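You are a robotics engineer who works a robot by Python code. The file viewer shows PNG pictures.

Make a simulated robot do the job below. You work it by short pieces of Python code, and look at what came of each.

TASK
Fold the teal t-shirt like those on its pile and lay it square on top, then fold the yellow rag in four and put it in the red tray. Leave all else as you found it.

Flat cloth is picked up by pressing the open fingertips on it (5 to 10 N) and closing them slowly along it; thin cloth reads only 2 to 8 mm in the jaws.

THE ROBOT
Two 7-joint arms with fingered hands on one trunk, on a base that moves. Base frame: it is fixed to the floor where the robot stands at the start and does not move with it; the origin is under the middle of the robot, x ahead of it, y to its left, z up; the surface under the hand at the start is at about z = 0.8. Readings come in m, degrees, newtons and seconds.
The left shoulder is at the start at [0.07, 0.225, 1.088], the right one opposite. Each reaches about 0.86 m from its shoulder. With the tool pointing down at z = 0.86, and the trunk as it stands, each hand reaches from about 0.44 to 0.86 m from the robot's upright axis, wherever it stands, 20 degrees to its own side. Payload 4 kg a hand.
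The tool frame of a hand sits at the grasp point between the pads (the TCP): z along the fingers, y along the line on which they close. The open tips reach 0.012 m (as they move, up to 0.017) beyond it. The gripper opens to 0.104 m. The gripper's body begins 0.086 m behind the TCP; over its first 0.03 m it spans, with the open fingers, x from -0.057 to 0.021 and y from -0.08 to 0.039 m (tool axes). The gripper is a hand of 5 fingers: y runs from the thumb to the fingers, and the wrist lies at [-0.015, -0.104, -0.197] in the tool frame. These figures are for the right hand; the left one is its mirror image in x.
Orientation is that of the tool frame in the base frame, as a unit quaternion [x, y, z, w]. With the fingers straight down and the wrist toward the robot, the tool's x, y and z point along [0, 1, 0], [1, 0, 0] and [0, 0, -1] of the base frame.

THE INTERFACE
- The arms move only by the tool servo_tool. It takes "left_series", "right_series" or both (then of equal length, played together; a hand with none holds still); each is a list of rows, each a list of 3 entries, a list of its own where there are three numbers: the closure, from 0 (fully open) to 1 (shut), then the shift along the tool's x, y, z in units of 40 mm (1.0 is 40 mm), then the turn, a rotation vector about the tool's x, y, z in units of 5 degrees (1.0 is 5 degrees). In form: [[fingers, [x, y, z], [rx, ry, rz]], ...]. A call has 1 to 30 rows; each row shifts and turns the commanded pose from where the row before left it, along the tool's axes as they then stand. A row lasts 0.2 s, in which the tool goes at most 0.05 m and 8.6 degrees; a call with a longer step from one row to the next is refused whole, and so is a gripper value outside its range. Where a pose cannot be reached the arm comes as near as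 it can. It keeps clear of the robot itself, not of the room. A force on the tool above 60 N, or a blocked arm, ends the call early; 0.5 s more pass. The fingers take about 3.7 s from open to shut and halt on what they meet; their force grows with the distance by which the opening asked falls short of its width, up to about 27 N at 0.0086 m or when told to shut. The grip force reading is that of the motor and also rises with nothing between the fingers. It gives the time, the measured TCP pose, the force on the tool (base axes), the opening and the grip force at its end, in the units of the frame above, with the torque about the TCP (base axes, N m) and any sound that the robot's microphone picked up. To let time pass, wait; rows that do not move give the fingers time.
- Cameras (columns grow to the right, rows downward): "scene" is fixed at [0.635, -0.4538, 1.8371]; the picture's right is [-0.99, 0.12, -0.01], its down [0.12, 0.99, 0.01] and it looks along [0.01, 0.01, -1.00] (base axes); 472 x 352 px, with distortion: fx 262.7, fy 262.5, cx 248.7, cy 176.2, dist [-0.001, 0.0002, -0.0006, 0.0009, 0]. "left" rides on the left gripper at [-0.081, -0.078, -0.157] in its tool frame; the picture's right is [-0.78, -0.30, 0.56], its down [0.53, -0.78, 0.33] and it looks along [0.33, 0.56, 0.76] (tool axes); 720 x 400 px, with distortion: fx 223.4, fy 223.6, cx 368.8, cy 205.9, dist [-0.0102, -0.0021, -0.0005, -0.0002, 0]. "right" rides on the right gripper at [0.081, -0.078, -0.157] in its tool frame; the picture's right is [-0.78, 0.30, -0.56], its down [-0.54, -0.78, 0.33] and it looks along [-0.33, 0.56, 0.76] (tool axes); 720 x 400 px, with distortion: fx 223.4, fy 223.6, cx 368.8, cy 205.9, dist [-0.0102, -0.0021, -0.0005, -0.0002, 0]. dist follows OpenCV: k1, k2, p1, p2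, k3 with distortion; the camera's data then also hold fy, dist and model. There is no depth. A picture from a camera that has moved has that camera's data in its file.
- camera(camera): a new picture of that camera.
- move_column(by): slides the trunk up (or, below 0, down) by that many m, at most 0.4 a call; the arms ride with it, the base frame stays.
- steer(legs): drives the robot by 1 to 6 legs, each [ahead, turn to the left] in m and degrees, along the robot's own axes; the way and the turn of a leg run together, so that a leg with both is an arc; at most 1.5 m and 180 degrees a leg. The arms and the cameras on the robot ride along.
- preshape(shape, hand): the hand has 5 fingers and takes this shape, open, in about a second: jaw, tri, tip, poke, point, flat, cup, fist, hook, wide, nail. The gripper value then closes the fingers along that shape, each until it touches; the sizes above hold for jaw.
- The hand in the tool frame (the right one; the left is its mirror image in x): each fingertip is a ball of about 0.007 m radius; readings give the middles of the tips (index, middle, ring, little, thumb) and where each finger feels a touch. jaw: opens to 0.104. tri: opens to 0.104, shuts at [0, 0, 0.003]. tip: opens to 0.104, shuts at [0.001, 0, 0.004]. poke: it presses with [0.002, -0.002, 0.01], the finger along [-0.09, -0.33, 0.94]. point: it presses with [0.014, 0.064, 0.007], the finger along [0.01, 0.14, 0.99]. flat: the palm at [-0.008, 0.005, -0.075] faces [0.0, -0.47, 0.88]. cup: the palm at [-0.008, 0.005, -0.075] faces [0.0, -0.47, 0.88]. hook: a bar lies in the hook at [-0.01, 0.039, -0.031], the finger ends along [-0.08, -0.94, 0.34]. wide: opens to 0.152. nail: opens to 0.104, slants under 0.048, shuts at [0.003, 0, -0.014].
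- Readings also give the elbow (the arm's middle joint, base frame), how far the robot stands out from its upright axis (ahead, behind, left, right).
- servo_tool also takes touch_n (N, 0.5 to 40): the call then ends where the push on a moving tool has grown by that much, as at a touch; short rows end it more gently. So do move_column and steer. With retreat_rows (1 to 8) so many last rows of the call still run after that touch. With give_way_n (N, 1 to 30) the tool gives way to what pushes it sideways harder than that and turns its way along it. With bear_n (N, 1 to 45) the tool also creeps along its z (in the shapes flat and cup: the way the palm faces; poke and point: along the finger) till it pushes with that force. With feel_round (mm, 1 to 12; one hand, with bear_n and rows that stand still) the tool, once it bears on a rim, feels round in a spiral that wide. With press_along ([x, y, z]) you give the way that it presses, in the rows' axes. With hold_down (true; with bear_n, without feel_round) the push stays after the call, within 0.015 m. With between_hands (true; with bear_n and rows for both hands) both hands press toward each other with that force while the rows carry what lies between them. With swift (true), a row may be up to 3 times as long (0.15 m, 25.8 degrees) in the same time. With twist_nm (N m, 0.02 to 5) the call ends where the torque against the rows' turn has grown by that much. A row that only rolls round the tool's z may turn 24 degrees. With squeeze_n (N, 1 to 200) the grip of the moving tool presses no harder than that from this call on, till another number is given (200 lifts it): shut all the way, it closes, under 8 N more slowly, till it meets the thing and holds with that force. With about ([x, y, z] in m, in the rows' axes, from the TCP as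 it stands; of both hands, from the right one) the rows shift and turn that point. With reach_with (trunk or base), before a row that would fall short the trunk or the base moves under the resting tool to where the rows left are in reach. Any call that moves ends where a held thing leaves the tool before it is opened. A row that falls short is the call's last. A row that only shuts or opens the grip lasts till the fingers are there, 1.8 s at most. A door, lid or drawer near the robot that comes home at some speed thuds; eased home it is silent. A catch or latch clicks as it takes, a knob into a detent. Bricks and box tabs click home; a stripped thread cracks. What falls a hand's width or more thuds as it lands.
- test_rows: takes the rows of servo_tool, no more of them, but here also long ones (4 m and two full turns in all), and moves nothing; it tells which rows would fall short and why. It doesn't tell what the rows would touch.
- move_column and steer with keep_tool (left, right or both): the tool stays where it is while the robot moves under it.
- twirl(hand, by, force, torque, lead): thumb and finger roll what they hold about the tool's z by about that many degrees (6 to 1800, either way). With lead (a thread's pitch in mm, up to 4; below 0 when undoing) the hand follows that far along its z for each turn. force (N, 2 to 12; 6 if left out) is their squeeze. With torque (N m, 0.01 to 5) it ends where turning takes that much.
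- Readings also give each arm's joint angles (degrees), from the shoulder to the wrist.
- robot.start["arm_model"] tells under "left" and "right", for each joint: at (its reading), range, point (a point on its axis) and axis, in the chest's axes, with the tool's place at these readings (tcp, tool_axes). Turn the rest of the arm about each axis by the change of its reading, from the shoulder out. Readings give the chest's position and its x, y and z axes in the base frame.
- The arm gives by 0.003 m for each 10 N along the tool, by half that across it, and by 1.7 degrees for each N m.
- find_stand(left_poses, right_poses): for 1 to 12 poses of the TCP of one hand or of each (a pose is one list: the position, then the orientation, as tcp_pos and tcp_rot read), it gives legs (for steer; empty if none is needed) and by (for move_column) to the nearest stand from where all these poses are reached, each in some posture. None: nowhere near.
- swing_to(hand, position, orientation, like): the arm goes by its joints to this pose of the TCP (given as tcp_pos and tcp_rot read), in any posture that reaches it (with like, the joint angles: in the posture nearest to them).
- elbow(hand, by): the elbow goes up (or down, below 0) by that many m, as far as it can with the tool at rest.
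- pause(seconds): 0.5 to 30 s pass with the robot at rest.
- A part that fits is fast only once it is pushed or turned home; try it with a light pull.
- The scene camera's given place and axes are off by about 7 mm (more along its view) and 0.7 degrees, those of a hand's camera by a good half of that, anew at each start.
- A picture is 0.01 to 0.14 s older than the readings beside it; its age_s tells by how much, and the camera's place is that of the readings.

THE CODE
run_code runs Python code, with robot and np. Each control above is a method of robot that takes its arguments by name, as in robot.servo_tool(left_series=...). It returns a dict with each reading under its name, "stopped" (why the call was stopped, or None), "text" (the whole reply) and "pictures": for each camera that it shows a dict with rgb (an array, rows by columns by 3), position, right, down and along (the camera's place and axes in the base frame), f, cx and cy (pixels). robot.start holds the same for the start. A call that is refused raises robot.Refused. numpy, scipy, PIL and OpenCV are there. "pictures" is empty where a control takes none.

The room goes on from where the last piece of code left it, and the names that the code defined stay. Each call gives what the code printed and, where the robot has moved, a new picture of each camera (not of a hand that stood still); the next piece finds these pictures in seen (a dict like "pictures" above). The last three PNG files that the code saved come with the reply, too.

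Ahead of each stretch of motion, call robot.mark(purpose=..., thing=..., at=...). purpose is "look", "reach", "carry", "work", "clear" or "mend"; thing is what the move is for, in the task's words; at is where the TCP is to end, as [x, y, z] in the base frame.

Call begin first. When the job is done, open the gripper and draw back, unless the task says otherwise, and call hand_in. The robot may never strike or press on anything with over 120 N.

Request:
begin()

```text
The code runs in /workdir/runs/start0.
t: 0.0
left_tcp_pos: [0.616, -0.0073, 1.0422]
left_tcp_rot: [0.707, 0.707, -0.001, -0.001]
left_ft_force: [0.0, 0.0, 0.0]
left_moment: [0.0, 0.0, 0.0]
left_grip_width: 0.1037
left_grasp_force: 0.1
left_shape: jaw
left_fingertips: [[-0.0058, 0.0583, 0.003], [0.0107, 0.0589, 0.0035], [0.0283, 0.0603, -0.0002], [0.0428, 0.0578, -0.0187], [0.0003, -0.0599, 0.0019]]
left_joint angles: [83.6, 4.9, -51.6, 80.3, 39.3, -106.6, 52.0]
left_elbow: [0.399, 0.238, 1.064]
right_tcp_pos: [0.3941, -0.3062, 0.9336]
right_tcp_rot: [0.708, 0.706, -0.001, -0.001]
right_ft_force: [0.0, 0.0, 0.0]
right_moment: [0.0, 0.0, 0.0]
right_grip_width: 0.1037
right_grasp_force: 0.1
right_shape: jaw
right_fingertips: [[0.0058, 0.0584, 0.003], [-0.011, 0.0586, 0.0046], [-0.0287, 0.0586, -0.0005], [-0.0436, 0.0566, -0.0189], [0.0001, -0.0595, 0.0018]]
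right_joint angles: [9.1, 100.7, -2.6, 142.7, 70.3, -64.1, 59.7]
right_elbow: [0.08, -0.549, 1.151]
trunk travel left (down, up): [-0.583, 0.357]
robot x, y, heading: [-0.0001, 0.0021, 0.1]
stands out: [0.69, 0.27, 0.31, 0.62]
chest position: [0.0002, -0.0002, 1.0877]
chest axes: [[1.0, 0.0, -0.0002], [0.0, 1.0, 0.0001], [0.0002, -0.0001, 1.0]]
at 0 s; pictures: scene, right, left
```

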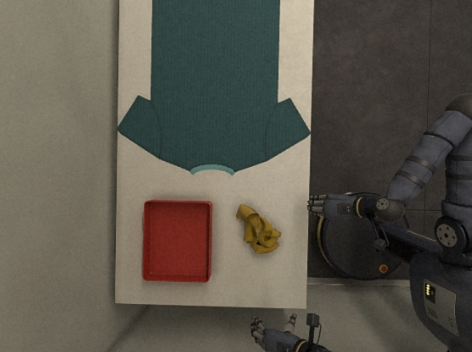

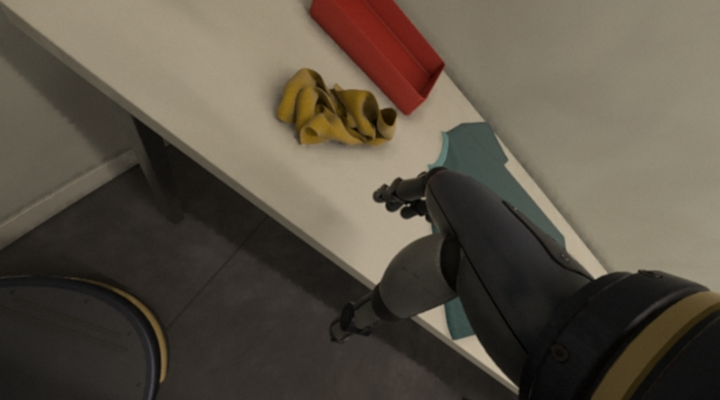

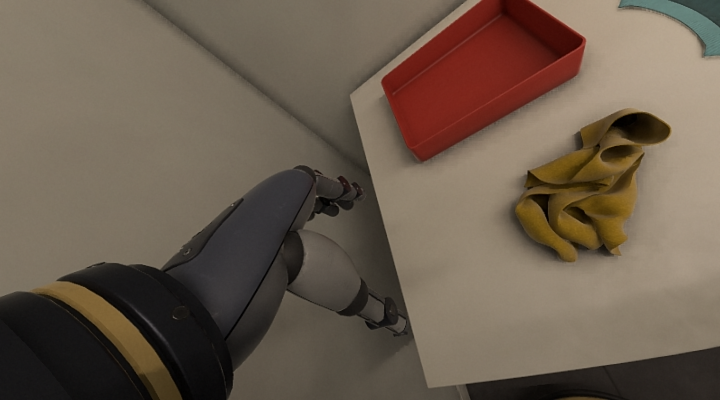

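```python
import cv2, json
from PIL import Image
st=robot.start
print(st.keys())
print(st['arm_model'])
for k,p in st['pictures'].items():
    print(k,{a:(b if a!='rgb' else b.shape) for a,b in p.items()})
    Image.fromarray(p['rgb']).resize((p['rgb'].shape[1]*(3 if k=='scene' else 2),p['rgb'].shape[0]*(3 if k=='scene' else 2)),Image.LANCZOS).save(f'{k}0.png')
print([m for m in dir(robot) if not m.startswith('_')])
```

```text
dict_keys(['stopped', 'text', 't', 'left_tcp_pos', 'left_tcp_rot', 'left_ft_force', 'left_moment', 'left_grip_width', 'left_grasp_force', 'left_shape', 'left_fingertips', 'left_joint angles', 'left_elbow', 'right_tcp_pos', 'right_tcp_rot', 'right_ft_force', 'right_moment', 'right_grip_width', 'right_grasp_force', 'right_shape', 'right_fingertips', 'right_joint angles', 'right_elbow', 'trunk travel left (down, up)', 'robot x, y, heading', 'stands out', 'chest position', 'chest axes', 'pictures', 'arm_model'])
{'left': {'at': [83.63, 4.93, -51.63, 80.32, 39.31, -106.56, 52.05], 'range': [[-66.0, 170.0], [-23.0, 147.0], [-147.0, 147.0], [2.0, 144.0], [-164.0, 164.0], [-115.0, 115.0], [-172.0, 172.0]], 'point': [[0.0698, 0.1552, 0.0001], [0.0698, 0.2252, 0.0], [0.1679, 0.2337, -0.0109], [0.3993, 0.2379, -0.0242], [0.4482, 0.1673, 0.0293], [0.5115, 0.008, 0.1521], [0.5445, 0.008, 0.1081]], 'axis': [[0.0, -1.0, 0.0001], [0.1109, 0.0001, 0.9938], [-0.9902, -0.086, 0.1105], [-0.0339, -0.6185, -0.785], [-0.3004, 0.7555, -0.5823], [-0.6301, -0.6155, -0.4735], [-0.6008, 0.0, 0.7994]], 'slides': [False, False, False, False, False, False, False], 'tcp': [0.6157, -0.007, -0.0453], 'tool_axes': [[-0.0005, 1.0, -0.0004], [1.0, 0.0005, -0.0013], [-0.0013, -0.0004, -1.0]]}, 'right': {'at': [9.15, 100.67, -2.59, 142.65, 70.35, -64.14, 59.69], 'range': [[-66.0, 170.0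], [-23.0, 147.0], [-147.0, 147.0], [2.0, 144.0], [-164.0, 164.0], [-115.0, 115.0], [-172.0, 172.0]], 'point': [[0.0698, -0.1548, 0.0001], [0.0698, -0.2248, 0.0001], [0.0669, -0.3221, 0.0182], [0.08, -0.5493, 0.0628], [0.1575, -0.4844, 0.0593], [0.2895, -0.3207, 0.0434], [0.3225, -0.3208, -0.0006]], 'axis': [[0.0, -1.0, 0.0001], [-0.9873, 0.0, -0.1591], [-0.0295, -0.9827, 0.183], [-0.1115, 0.1851, 0.9764], [0.626, 0.7761, -0.0757], [0.6893, -0.5054, 0.519], [0.6011, -0.0008, -0.7992]], 'slides': [False, False, False, False, False, False, False], 'tcp': [0.3938, -0.3059, -0.154], 'tool_axes': [[0.0012, 1.0, -0.0001], [1.0, -0.0012, -0.0009], [-0.0009, -0.0001, -1.0]]}}
scene {'position': array([ 0.635 , -0.4538,  1.8371]), 'right': array([-0.9925,  0.1215, -0.0093]), 'down': array([0.1214, 0.9925, 0.0129]), 'along': array([ 0.0108,  0.0116, -0.9999]), 'f': 262.7, 'cx': 248.7, 'cy': 176.2, 'fy': 262.5, 'dist': array([-0.001 ,  0.0002, -0.0006,  0.0009,  0.    ]), 'model': 'radial', 'age_s': 0.119, 'rgb': (352, 472, 3)}
right {'position': array([ 0.3165, -0.2254,  1.0904]), 'right': array([ 0.2955, -0.7768,  0.5562]), 'down': array([-0.7779, -0.5335, -0.3319]), 'along': array([ 0.5546, -0.3345, -0.762 ]), 'f': 223.4, 'cx': 368.8, 'cy': 205.9, 'fy': 223.6, 'dist': array([-0.0102, -0.0021, -0.0005, -0.0002,  0.    ]), 'model': 'radial', 'age_s': 0.023, 'rgb': (400, 720, 3)}
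left {'position': array([ 0.5388, -0.0879,  1.1986]), 'right': array([-0.2967, -0.776 , -0.5566]), 'down': array([-0.7772,  0.5349, -0.3313]), 'along': array([ 0.5549,  0.3343, -0.7617]), 'f': 223.4, 'cx': 368.8, 'cy': 205.9, 'fy': 223.6, 'dist': array([-0.0102, -0.0021, -0.0005, -0.0002,  0.    ]), 'model': 'radial', 'age_s': 0.04, 'rgb': (400, 720, 3)}
['Refused', 'start']
at 0 s; pictures: scene0.png, right0.png, left0.png
```

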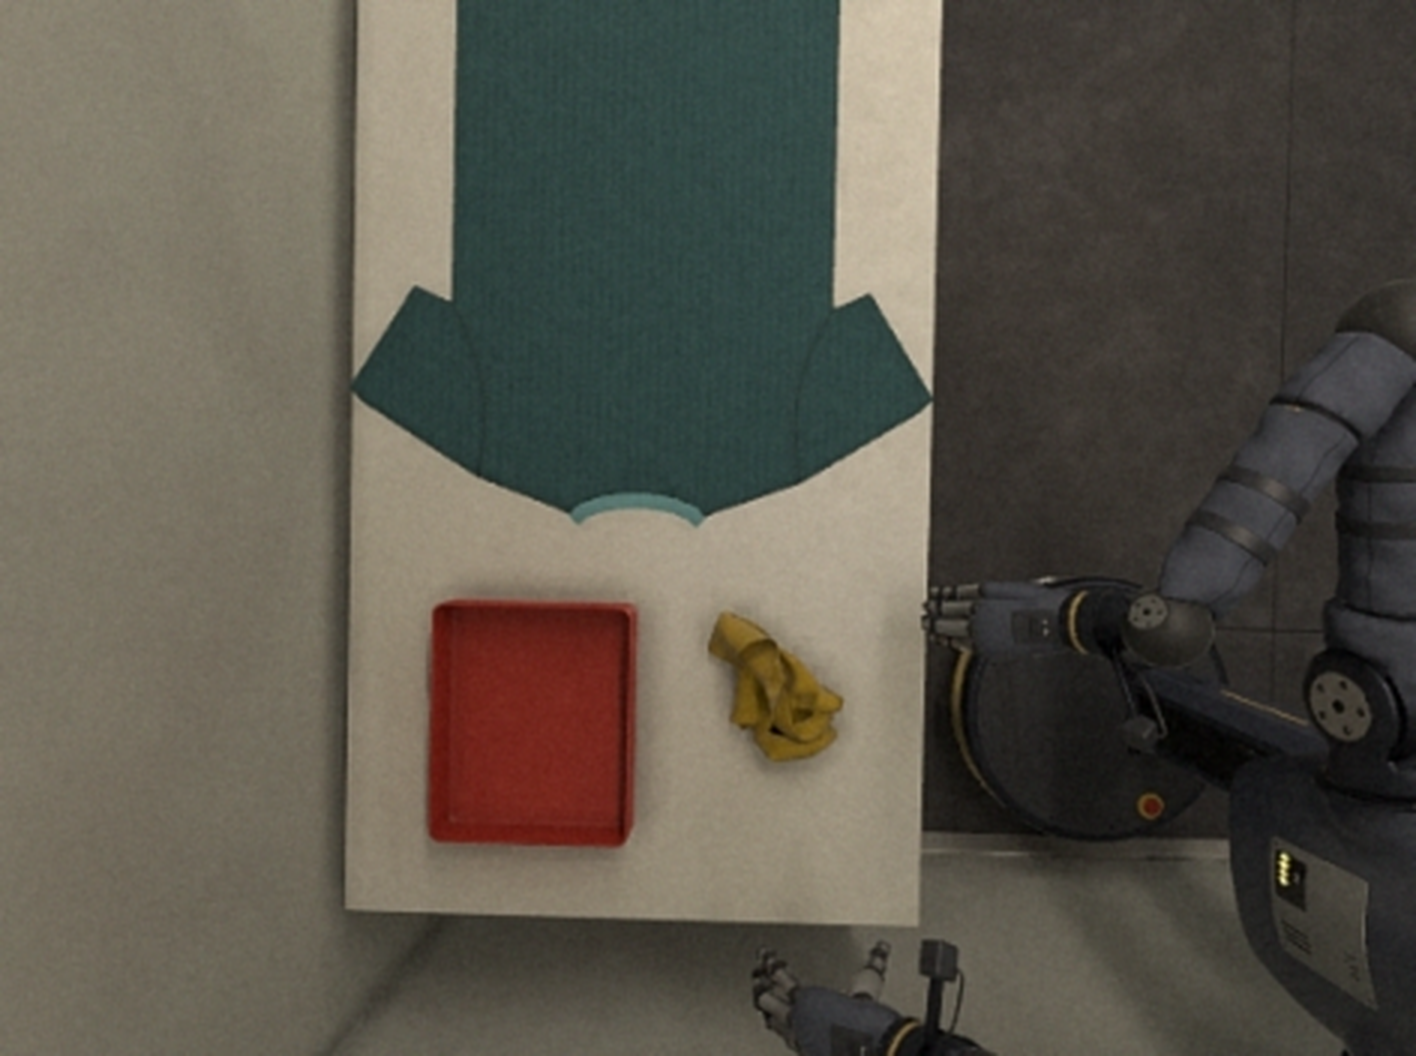

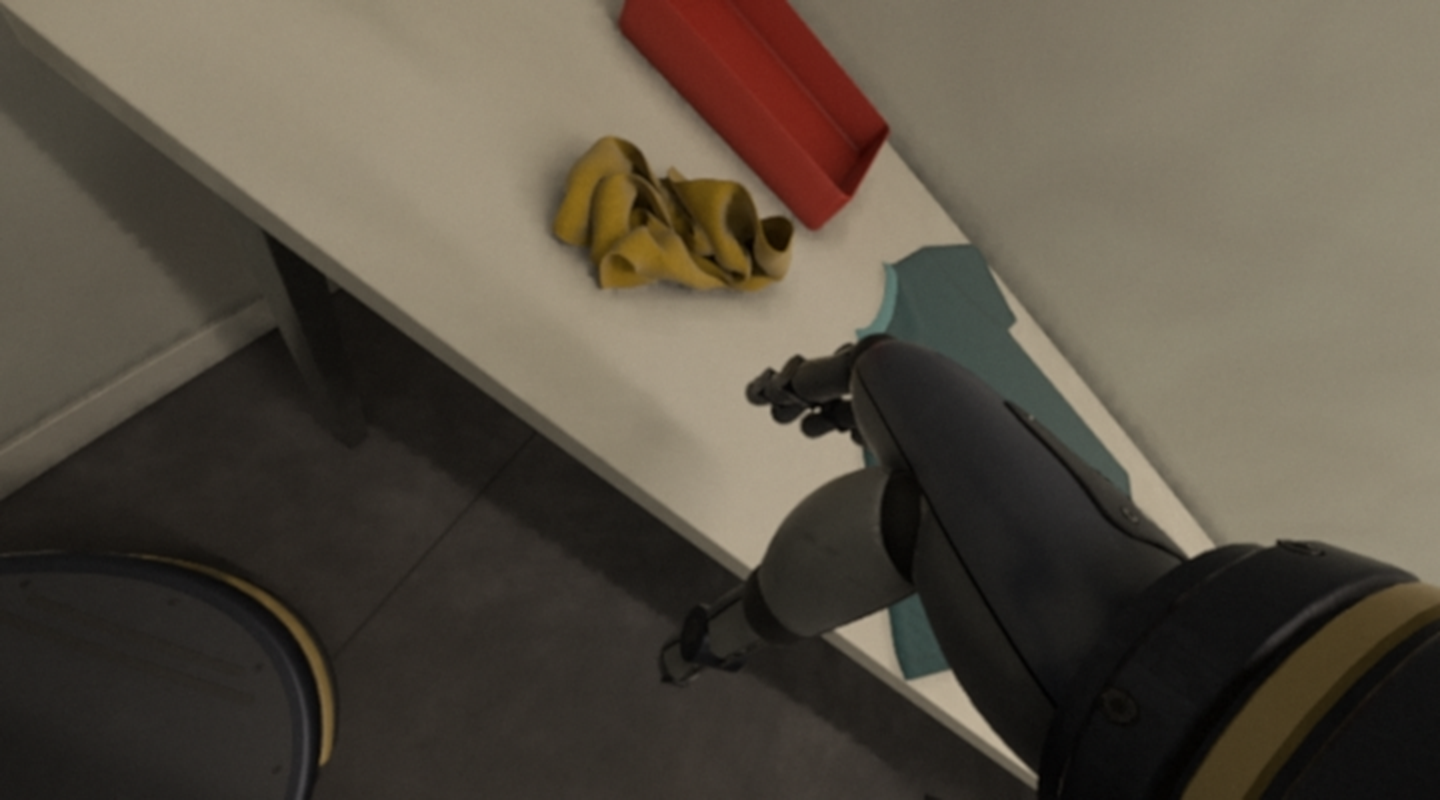

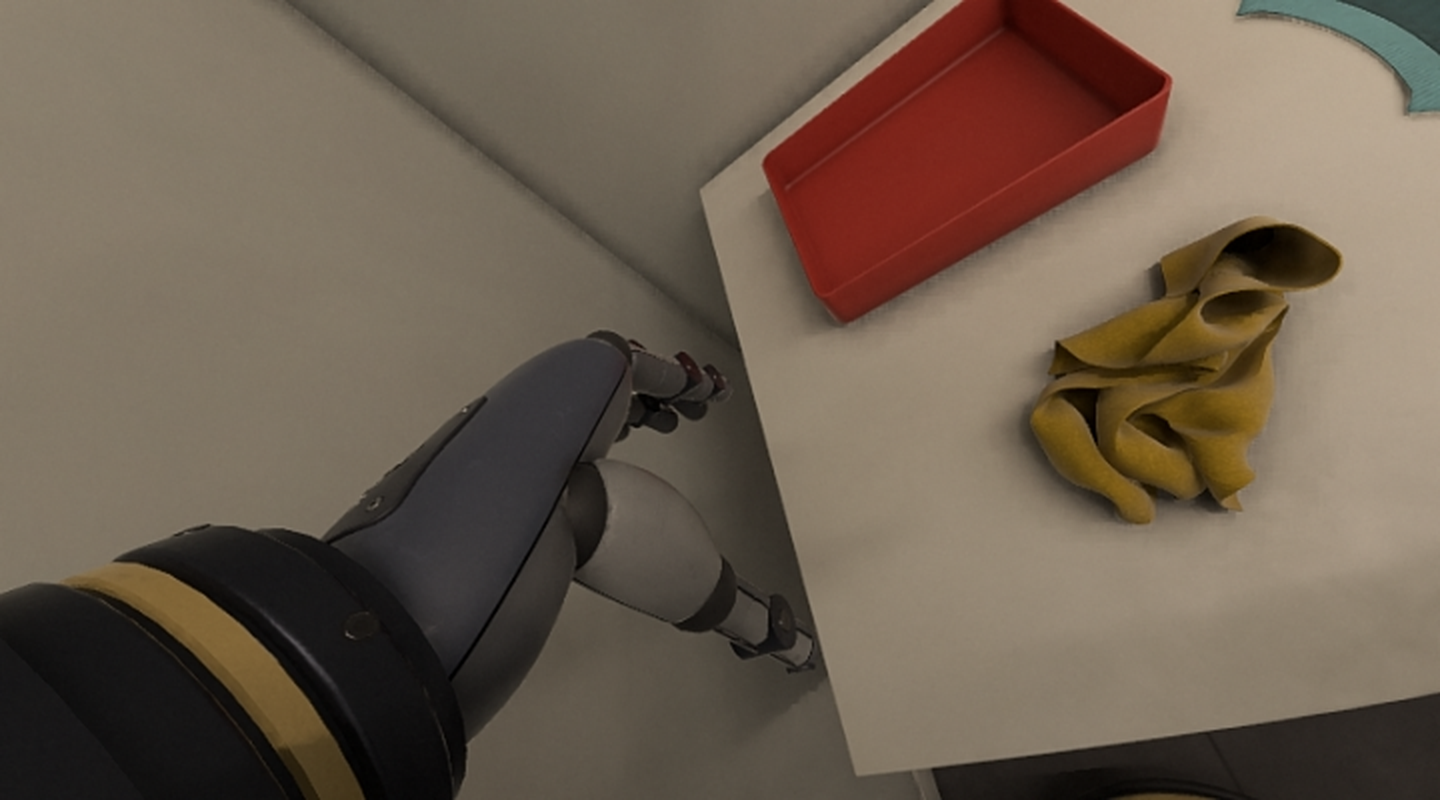

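```python
from scipy.spatial.transform import Rotation as Rot
np.set_printoptions(precision=4,suppress=True)
def ray(p,u,v):
    K=np.array([[p['f'],0,p['cx']],[0,p.get('fy',p['f']),p['cy']],[0,0,1.]])
    xy=cv2.undistortPoints(np.array([[[u,v]]],float),K,np.array(p['dist'],float))[0,0]
    d=xy[0]*np.array(p['right'])+xy[1]*np.array(p['down'])+np.array(p['along'])
    return np.array(p['position'],float),d/np.linalg.norm(d)
def onz(p,u,v,z):
    o,d=ray(p,u,v); return o+d*(z-o[2])/d[2]
def proj(p,P):
    P=np.atleast_2d(np.array(P,float))-p['position']
    X=np.stack([P@p['right'],P@p['down'],P@p['along']],1)
    x=X[:,0]/X[:,2];y=X[:,1]/X[:,2];r2=x*x+y*y
    k1,k2,p1,p2,k3=p['dist']
    f=1+k1*r2+k2*r2**2+k3*r2**3
    xd=x*f+2*p1*x*y+p2*(r2+2*x*x); yd=y*f+p1*(r2+2*y*y)+2*p2*x*y
    return np.stack([xd*p['f']+p['cx'],yd*p.get('fy',p['f'])+p['cy']],1)
def tri(obs):
    A=np.zeros((3,3));b=np.zeros(3);rs=[]
    for p,u,v in obs:
        o,d=ray(p,u,v);M=np.eye(3)-np.outer(d,d);A+=M;b+=M@o;rs.append((o,d))
    X=np.linalg.solve(A,b)
    return X,[float(np.linalg.norm(np.cross(X-o,d))) for o,d in rs]
S0=st['pictures']['scene'];L0=st['pictures']['left'];R0=st['pictures']['right']
def s3(u,v): return ((u+.5)/3-.5,(v+.5)/3-.5)
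def s2(u,v): return ((u+.5)/2-.5,(v+.5)/2-.5)
print('near corner',tri([(S0,*s3(918,925)),(L0,*s2(857,775))]))
print('far corner',tri([(S0,*s3(346,908)),(L0,*s2(699,190))]))
print('collar tip near',tri([(S0,*s3(697,527)),(L0,*s2(1410,114)),(R0,*s2(857,331))]))
print('collar tip far',tri([(S0,*s3(579,525)),(L0,*s2(1238,15)),(R0,*s2(884,263))]))
print('sleeve far tip',tri([(S0,*s3(351,388)),(R0,*s2(975,245))]))
for n,uv in dict(nearc=(918,925),farc=(346,908),neartop=(942,0),fartop=(357,0),slN=(933,399),slN2=(871,293),pitN=(834,309),sideN=(840,0),slF=(351,388),slF2=(416,286),pitF=(452,301),sideF=(457,0),cN=(697,527),cF=(579,525),shN=(800,484),shF=(481,478)).items():
    print(n,onz(S0,*s3(*uv),0.8))
print(onz(R0,*s2(1128,475),0.8),onz(R0,*s2(1015,322),0.8), onz(R0,*s2(906,679),0.8))
```

```text
near corner (array([0.4919, 0.0787, 0.8493]), [0.0008907759914088343, 0.0008907759914089863])
far corner (array([1.2448, 0.0049, 0.795 ]), [0.007404722679535086, 0.007404722679535028])
collar tip near (array([ 0.7144, -0.4513,  0.8024]), [0.0037777907912593606, 0.006018463985321282, 0.00428027092965638])
collar tip far (array([ 0.8686, -0.472 ,  0.8036]), [0.004518249688433073, 0.006009879615889602, 0.0033563671518481255])
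sleeve far tip (array([ 1.142 , -0.6832,  0.8087]), [0.006528409363726569, 0.00652840936372659])
nearc [0.4857 0.1053 0.8   ]
farc [ 1.2389 -0.0053  0.8   ]
neartop [ 0.3113 -1.0951  0.8   ]
fartop [ 1.0703 -1.1936  0.8   ]
slN [ 0.3838 -0.5821  0.8   ]
slN2 [ 0.4478 -0.7296  0.8   ]
pitN [ 0.4982 -0.7149  0.8   ]
sideN [ 0.4426 -1.1121  0.8   ]
slF [ 1.1429 -0.6909  0.8   ]
slF2 [ 1.0402 -0.8132  0.8   ]
pitF [ 0.9954 -0.7878  0.8   ]
sideF [ 0.9396 -1.1766  0.8   ]
cN [ 0.7113 -0.4532  0.8   ]
cF [ 0.8656 -0.4747  0.8   ]
shN [ 0.5699 -0.4929  0.8   ]
shF [ 0.9867 -0.552   0.8   ]
[ 0.9584 -1.223   0.8   ] [ 1.0638 -0.8175  0.8   ] [ 0.3936 -0.5923  0.8   ]
at 0 s; pictures: none, as the robot has not moved
```

```python
from scipy.optimize import least_squares
AM=st['arm_model']
def fk_chest(h,q,full=False):
    m=AM[h];R=np.eye(3);t=np.zeros(3);pts=[]
    for i in range(7):
        a=np.array(m['axis'][i]);a=a/np.linalg.norm(a);p=np.array(m['point'][i])
        pts.append(R@p+t)
        th=np.radians(q[i]-m['at'][i]);K=np.array([[0,-a[2],a[1]],[a[2],0,-a[0]],[-a[1],a[0],0]])
        Ri=np.eye(3)+np.sin(th)*K+(1-np.cos(th))*K@K
        t=R@(p-Ri@p)+t;R=R@Ri
    P=R@np.array(m['tcp'])+t;T=R@np.array(m['tool_axes']).T
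    return (P,T,pts) if full else (P,T)
def ik_chest(h,P,T,q0=None,margin=3,tries=1):
    m=AM[h];rg=np.array(m['range']);lo=rg[:,0]+margin;hi=rg[:,1]-margin
    best=None
    for k in range(tries):
        q=np.clip(np.array(m['at'] if q0 is None else q0,float),lo+.01,hi-.01)
        if k: q=np.clip(q+np.random.randn(7)*30,lo+.01,hi-.01)
        qs=q.copy()
        def f(q):
            p,t=fk_chest(h,q)
            return np.r_[(p-P)*1000,Rot.from_matrix(t@T.T).as_rotvec()*200,(q-qs)*0.002]
        r=least_squares(f,q,bounds=(lo,hi),max_nfev=60)
        e=np.linalg.norm(r.fun[:6])
        if best is None or e<best[1]: best=(r.x,e)
        if e<1: break
    return best
# table frame: X into the table, Y to the left
a=onz(S0,*s3(918,925),0.8);b=onz(S0,*s3(942,0),0.8);c=onz(S0,*s3(346,908),0.8);d=onz(S0,*s3(357,0),0.8)
print([np.degrees(np.arctan2(*(v[[0,1]]))) for v in (a-b,c-d)],np.degrees(np.arctan2((c-a)[1],(c-a)[0])))
TH=np.radians(-8.2)
RT=Rot.from_euler('z',TH).as_matrix()
def toT(P): return np.array(P)@RT
def toB(P): return np.array(P)@RT.T
for n,uv in dict(nearc=(918,925),farc=(346,908),neartop=(942,0),fartop=(357,0),slN=(933,399),slN2=(871,293),pitN=(834,309),sideN=(840,0),slF=(351,388),slF2=(416,286),pitF=(452,301),sideF=(457,0),cN=(697,527),cF=(579,525),shN=(800,484),shF=(481,478)).items():
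    print(n,toT(onz(S0,*s3(*uv),0.8)))
def Rtool(yaw=0,pitch=0,roll=0):
    # yaw about z (0: fingers ahead, thumb toward robot); pitch>0: tips lean ahead; roll about the tool's y
    R0_=np.array([[0,1,0],[1,0,0],[0,0,-1.]]).T
    return Rot.from_euler('z',yaw,degrees=True).as_matrix()@Rot.from_euler('y',-pitch,degrees=True).as_matrix()@Rot.from_euler('x',roll,degrees=True).as_matrix()@R0_
import time
t0=time.time()
for ch in (1.0,1.09,1.2,1.3):
  for pitch in (0,20):
    row=[]
    for x in np.arange(0.2,1.0,0.05):
        q,e=ik_chest('right',np.array([x,-0.3,0.81-ch]),Rtool(0,pitch),tries=2)
        row.append('%.2f%s'%(x,'+' if e<2 else '-'))
    print(ch,pitch,' '.join(row))
print(time.time()-t0)
```

```text
[np.float64(8.269705530297767), np.float64(8.074148312058501)] -8.354605577500426
nearc [0.4658 0.1736 0.8   ]
farc [1.227  0.1715 0.8   ]
neartop [ 0.4643 -1.0395  0.8   ]
fartop [ 1.2296 -1.0287  0.8   ]
slN [ 0.4629 -0.5214  0.8   ]
slN2 [ 0.5472 -0.6582  0.8   ]
pitN [ 0.5951 -0.6365  0.8   ]
sideN [ 0.5967 -1.0376  0.8   ]
slF [ 1.2298 -0.5208  0.8   ]
slF2 [ 1.1456 -0.6565  0.8   ]
pitF [ 1.0976 -0.6377  0.8   ]
sideF [ 1.0978 -1.0306  0.8   ]
cN [ 0.7686 -0.3471  0.8   ]
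cF [ 0.9245 -0.3464  0.8   ]
shN [ 0.6344 -0.4065  0.8   ]
shF [ 1.0553 -0.4056  0.8   ]
1.0 0 0.20- 0.25- 0.30- 0.35- 0.40- 0.45+ 0.50+ 0.55+ 0.60+ 0.65+ 0.70+ 0.75+ 0.80+ 0.85- 0.90- 0.95-
1.0 20 0.20- 0.25- 0.30- 0.35- 0.40- 0.45- 0.50+ 0.55+ 0.60+ 0.65+ 0.70+ 0.75+ 0.80+ 0.85+ 0.90- 0.95-
1.09 0 0.20- 0.25- 0.30- 0.35- 0.40+ 0.45+ 0.50+ 0.55+ 0.60+ 0.65+ 0.70+ 0.75+ 0.80+ 0.85- 0.90- 0.95-
1.09 20 0.20- 0.25- 0.30- 0.35- 0.40- 0.45+ 0.50+ 0.55+ 0.60+ 0.65+ 0.70+ 0.75+ 0.80+ 0.85+ 0.90- 0.95-
1.2 0 0.20- 0.25- 0.30- 0.35+ 0.40+ 0.45+ 0.50+ 0.55+ 0.60+ 0.65+ 0.70+ 0.75+ 0.80- 0.85- 0.90- 0.95-
1.2 20 0.20+ 0.25+ 0.30+ 0.35+ 0.40+ 0.45+ 0.50+ 0.55+ 0.60+ 0.65+ 0.70+ 0.75+ 0.80+ 0.85- 0.90- 0.95-
1.3 0 0.20+ 0.25+ 0.30+ 0.35+ 0.40+ 0.45+ 0.50+ 0.55+ 0.60+ 0.65+ 0.70+ 0.75- 0.80- 0.85- 0.90- 0.95-
1.3 20 0.20+ 0.25+ 0.30+ 0.35+ 0.40+ 0.45+ 0.50+ 0.55+ 0.60+ 0.65+ 0.70+ 0.75+ 0.80- 0.85- 0.90- 0.95-
15.155928134918213
at 0 s; pictures: none, as the robot has not moved
```

```python
robot.mark(purpose="reach",thing="teal t-shirt",at=[0.09,-1.35,1.04])
r=robot.steer(legs=[[0,-86]])
print(r['text'])
```

```text
t: 4.4
left_tcp_pos: [0.0426, -0.6146, 1.0423]
left_tcp_rot: [0.999, 0.041, 0.0, -0.001]
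left_ft_force: [0.3, -0.6, -0.4]
left_moment: [-0.01, 0.07, -0.07]
left_grip_width: 0.1037
left_grasp_force: 0.0
left_shape: jaw
left_fingertips: [[-0.0058, 0.0583, 0.003], [0.0107, 0.0589, 0.0035], [0.0283, 0.0603, -0.0002], [0.0428, 0.0578, -0.0187], [0.0003, -0.0599, 0.0019]]
left_joint angles: [83.6, 4.9, -51.6, 80.3, 39.3, -106.6, 52.0]
left_elbow: [0.269, -0.379, 1.064]
right_tcp_pos: [-0.273, -0.4174, 0.9335]
right_tcp_rot: [0.999, 0.04, 0.0, -0.001]
right_ft_force: [0.4, 0.1, 0.1]
right_moment: [-0.03, 0.19, 0.16]
right_grip_width: 0.1037
right_grasp_force: 0.1
right_shape: jaw
right_fingertips: [[0.0058, 0.0584, 0.003], [-0.011, 0.0586, 0.0046], [-0.0287, 0.0586, -0.0005], [-0.0436, 0.0566, -0.0189], [0.0001, -0.0595, 0.0018]]
right_joint angles: [9.3, 100.5, -2.6, 142.7, 70.3, -64.3, 59.7]
right_elbow: [-0.541, -0.125, 1.149]
trunk travel left (down, up): [-0.583, 0.357]
robot x, y, heading: [0.0006, -0.0008, -85.5]
stands out: [0.69, 0.27, 0.31, 0.62]
chest position: [-0.0003, -0.0001, 1.0877]
chest axes: [[0.0813, -0.9967, -0.0001], [0.9967, 0.0813, 0.0003], [-0.0003, -0.0001, 1.0]]
at 4 s; pictures: scene, right, left
```

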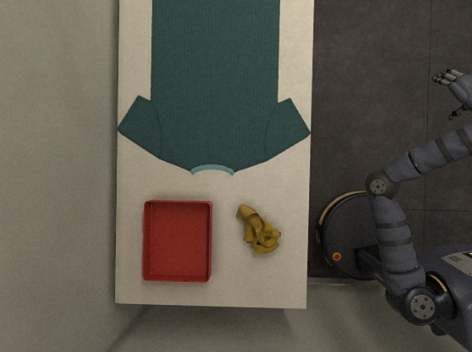

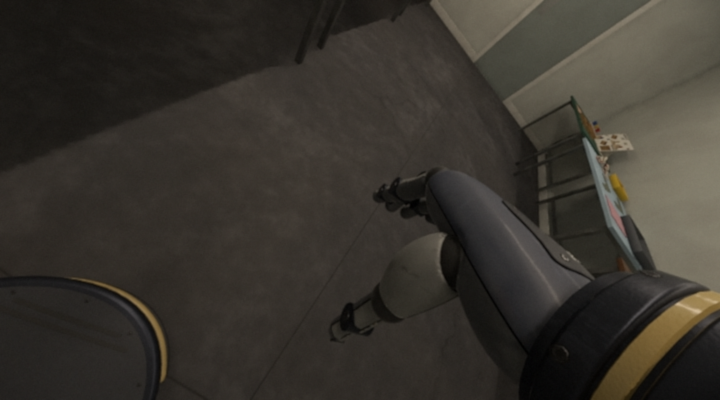

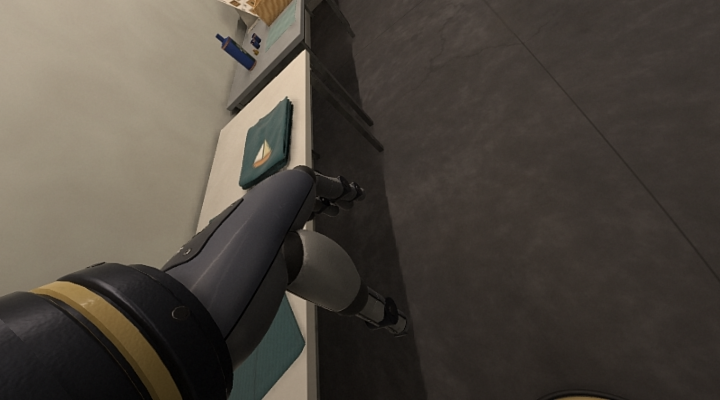

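```python
def topview(p,X0,X1,Y0,Y1,z=0.8,res=0.001,grid=0.05,name=None,interp=cv2.INTER_CUBIC):
    # picture as the robot sees the table: up = +X (away), left = +Y
    Xs=np.arange(X1,X0,-res);Ys=np.arange(Y1,Y0,-res)
    YY,XX=np.meshgrid(Ys,Xs)
    P=toB(np.stack([XX.ravel(),YY.ravel(),np.full(XX.size,z)],1))
    uv=proj(p,P).astype(np.float32)
    dep=(P-p['position'])@p['along']
    nrm=np.linalg.norm(P-p['position'],axis=1)
    uv[dep<0.35*nrm]=-10
    im=cv2.remap(p['rgb'],uv[:,0].reshape(XX.shape),uv[:,1].reshape(XX.shape),interp)
    im=np.ascontiguousarray(im)
    if grid:
        ov=im.copy()
        for X in np.arange(np.ceil(X0/grid-1e-6)*grid,X1,grid):
            v=int(round((X1-X)/res));cv2.line(ov,(0,v),(im.shape[1],v),(255,255,255),1);cv2.putText(im,'%.2f'%X,(2,v-2),0,0.4,(255,255,0),1);cv2.putText(ov,'%.2f'%X,(2,v-2),0,0.4,(255,255,0),1)
        for Y in np.arange(np.ceil(Y0/grid-1e-6)*grid,Y1,grid):
            u=int(round((Y1-Y)/res));cv2.line(ov,(u,0),(u,im.shape[0]),(255,255,255),1);cv2.putText(im,'%.2f'%Y,(u+2,12),0,0.4,(255,255,0),1);cv2.putText(ov,'%.2f'%Y,(u+2,12),0,0.4,(255,255,0),1)
        im=cv2.addWeighted(im,0.8,ov,0.2,0)
    if name: Image.fromarray(im).save(name)
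    return im
def bright(p,g=1.6):
    q=dict(p);q['rgb']=np.clip(255*(p['rgb']/255.)**(1/g),0,255).astype(np.uint8);return q
def crop(p,u0,u1,v0,v1,k,name):
    Image.fromarray(p['rgb'][v0:v1,u0:u1]).resize(((u1-u0)*k,(v1-v0)*k),Image.BICUBIC).save(name)
L1=seen['left'];R1=seen['right']
topview(bright(L1),0.35,1.3,-2.0,-0.9,z=0.8,name='a.png')
crop(bright(L1),200,400,0,220,5,'b.png')
print(toT(onz(R1,299,63,0)),toT(onz(R1,321,48,0)),toT(onz(L1,382,150,0)))
```

```text
[ 0.5439 -1.6857  0.    ] [ 0.5906 -1.9947  0.    ] [ 0.5612 -1.6847  0.    ]
at 4 s; pictures: a.png, b.png
```

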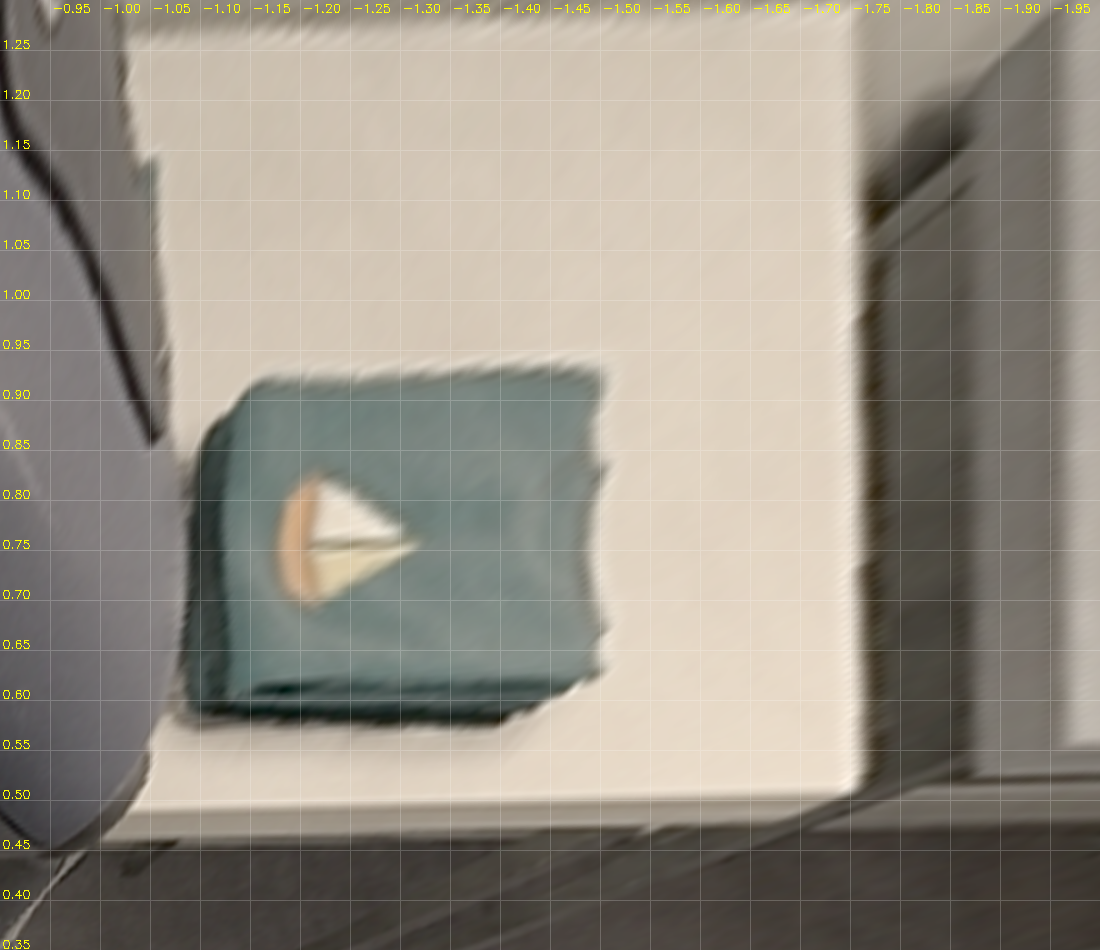

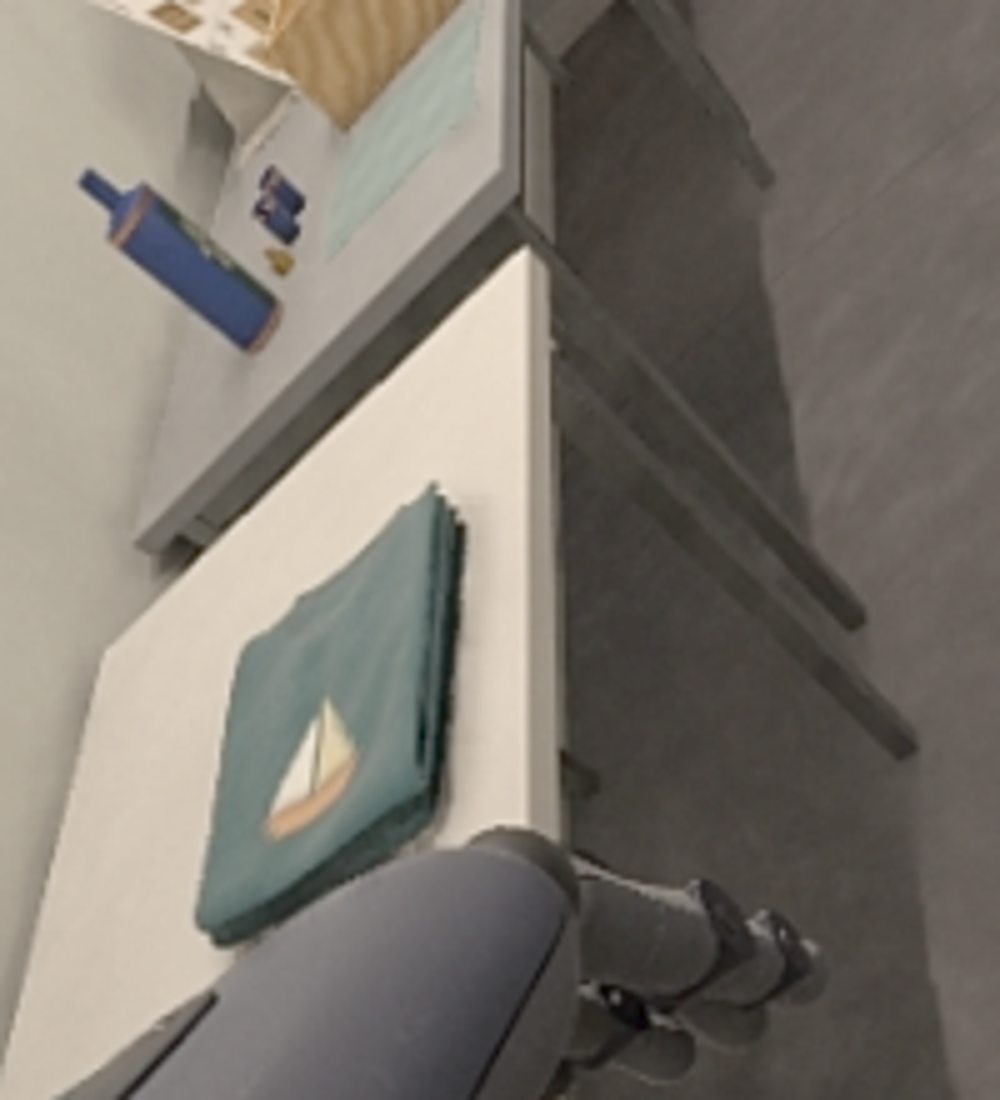

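```python
_M={}
for h in ('left','right'):
    m=AM[h];A=np.array(m['axis']);A/=np.linalg.norm(A,axis=1)[:,None]
    Ks=[np.array([[0,-a[2],a[1]],[a[2],0,-a[0]],[-a[1],a[0],0]]) for a in A]
    U,_,Vt=np.linalg.svd(np.array(m['tool_axes']).T)
    _M[h]=dict(A=A,P=np.array(m['point']),K=Ks,K2=[k@k for k in Ks],at=np.array(m['at']),tcp=np.array(m['tcp']),T=U@Vt,rg=np.array(m['range']))
I3=np.eye(3)
def fkj(h,q):
    m=_M[h];R=I3;t=np.zeros(3);pts=np.zeros((7,3));ax=np.zeros((7,3));th=np.radians(q-m['at']);s=np.sin(th);c=1-np.cos(th)
    for i in range(7):
        p=m['P'][i];pts[i]=R@p+t;ax[i]=R@m['A'][i]
        R=R@(I3+s[i]*m['K'][i]+c[i]*m['K2'][i]);t=pts[i]-R@p
    P=R@m['tcp']+t
    J=np.vstack([np.cross(ax,P-pts).T,ax.T*0.2])
    return P,R@m['T'],J,pts
def rv(Rm):
    return cv2.Rodrigues(Rm)[0].ravel()
def ik(h,P,T,q0,margin=3,it=40):
    m=_M[h];lo=m['rg'][:,0]+margin;hi=m['rg'][:,1]-margin;q=np.clip(np.array(q0,float),lo,hi)
    for k in range(it):
        p,t,J,pts=fkj(h,q);e=np.r_[P-p,rv(T@t.T)*0.2];n=np.linalg.norm(e)
        if n<3e-4: break
        if n>0.1: e=e*0.1/n
        w=np.ones(7)
        for _ in range(3):
            Jw=J*w;dq=np.degrees(w*(Jw.T@np.linalg.solve(Jw@Jw.T+2e-4*np.eye(6),e)))
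            bad=((q+dq<lo)&(q<=lo+1e-6))|((q+dq>hi)&(q>=hi-1e-6))
            if not bad.any(): break
            w[bad]=0
        q=np.clip(q+dq,lo,hi)
    return q,n,pts
QN={'left':np.array([40,45,-30,100,40,-70,50.]),'right':np.array([40,45,-30,100,40,-70,50.])}
def ikm(h,P,T,tries=3):
    best=None
    for k,q0 in enumerate([QN[h],_M['left']['at'],_M['right']['at']][:tries]):
        q,e,pts=ik(h,P,T,q0)
        if best is None or e<best[1]: best=(q,e,pts)
        if e<1e-3: break
    return best
def scan(h,y,T,chs,z=0.81):
    out=[]
    for ch in chs:
        xs=[x for x in np.arange(0.2,0.95,0.025) if ikm(h,np.array([x,y,z-ch]),T)[1]<1e-3]
        out.append('%.2f:[%.3f,%.3f]'%(ch,min(xs),max(xs)) if xs else '%.2f:none'%ch)
    return ' '.join(out)
t0=time.time()
for yaw in (0,45,70,90):
    for pitch in (-40,-20,0,20):
        T=Rot.from_euler('y',-pitch,degrees=True).as_matrix()@Rtool(yaw)
        print(yaw,pitch,scan('right',-0.25,T,(1.03,1.12,1.22)))
print(time.time()-t0)
```

```text
0 -40 1.03:[0.275,0.650] 1.12:[0.275,0.650] 1.22:[0.200,0.625]
0 -20 1.03:[0.350,0.725] 1.12:[0.350,0.725] 1.22:[0.275,0.700]
0 0 1.03:[0.425,0.800] 1.12:[0.400,0.800] 1.22:[0.325,0.775]
0 20 1.03:[0.475,0.850] 1.12:[0.425,0.850] 1.22:[0.200,0.800]
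45 -40 1.03:[0.225,0.600] 1.12:[0.200,0.600] 1.22:[0.200,0.575]
45 -20 1.03:[0.300,0.675] 1.12:[0.275,0.675] 1.22:[0.200,0.650]
45 0 1.03:[0.375,0.750] 1.12:[0.350,0.750] 1.22:[0.225,0.725]
45 20 1.03:[0.425,0.825] 1.12:[0.375,0.800] 1.22:[0.200,0.775]
70 -40 1.03:[0.200,0.575] 1.12:[0.200,0.550] 1.22:[0.200,0.525]
70 -20 1.03:[0.250,0.650] 1.12:[0.225,0.625] 1.22:[0.200,0.600]
70 0 1.03:[0.325,0.700] 1.12:[0.275,0.700] 1.22:[0.200,0.675]
70 20 1.03:[0.375,0.775] 1.12:[0.350,0.750] 1.22:[0.200,0.725]
90 -40 1.03:[0.200,0.550] 1.12:[0.200,0.525] 1.22:[0.200,0.500]
90 -20 1.03:[0.200,0.600] 1.12:[0.200,0.600] 1.22:[0.200,0.550]
90 0 1.03:[0.275,0.675] 1.12:[0.250,0.650] 1.22:[0.200,0.625]
90 20 1.03:[0.350,0.750] 1.12:[0.325,0.725] 1.22:[0.200,0.700]
14.307994604110718
at 4 s; pictures: none, as the robot has not moved
```

```python
robot.mark(purpose="reach",thing="teal t-shirt",at=[0.50,-1.15,1.04])
r=robot.steer(legs=[[0.725,0],[0,42]])
def brief(r):
    print('t',r['t'],'stopped',r['stopped'],'base',r.get('robot x, y, heading'),'chest',r.get('chest position'))
    for h in ('left','right'):
        if h+'_tcp_pos' in r:
            print(' ',h,'T',toT(r[h+'_tcp_pos']),'F',np.round(toT(r[h+'_ft_force']),1),'w',r[h+'_grip_width'],'gf',r[h+'_grasp_force'],'q',r[h+'_joint angles'])
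brief(r)
```

```text
t 10.4 stopped None base [0.0608, -0.7401, -43.5] chest [0.0611, -0.7386, 1.0878]
  left T [ 0.663  -1.0859  1.0419] F [ 0.4 -0.6 -0.8] w 0.1037 gf 0.1 q [83.5, 4.8, -51.6, 80.3, 39.2, -106.5, 52.0]
  right T [ 0.3089 -1.2003  0.9333] F [ 0.   1.9 -0.4] w 0.1037 gf 0.0 q [9.6, 100.2, -2.9, 142.6, 70.3, -64.6, 59.4]
at 10 s; pictures: scene, right, left
```

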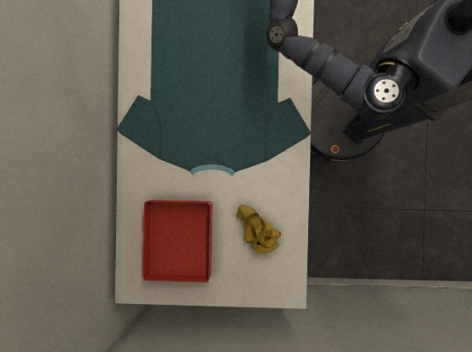

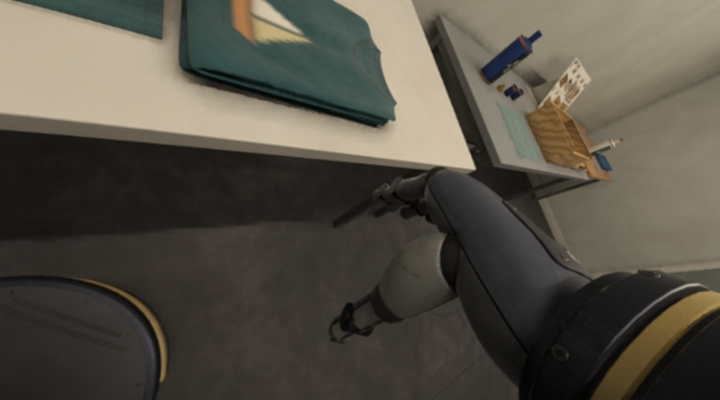

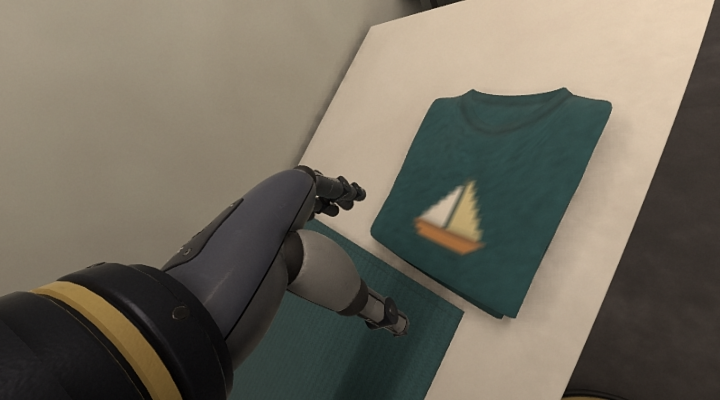

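```python
L2=seen['left'];R2=seen['right'];S2=seen['scene']
crop(bright(L2),340,640,60,350,4,'a.png')
crop(bright(R2),130,430,0,160,5,'b.png')
topview(bright(L2),0.4,1.0,-1.6,-0.9,z=0.83,name='c.png',res=0.0007)
```

```text
at 10 s; pictures: a.png, b.png, c.png
```

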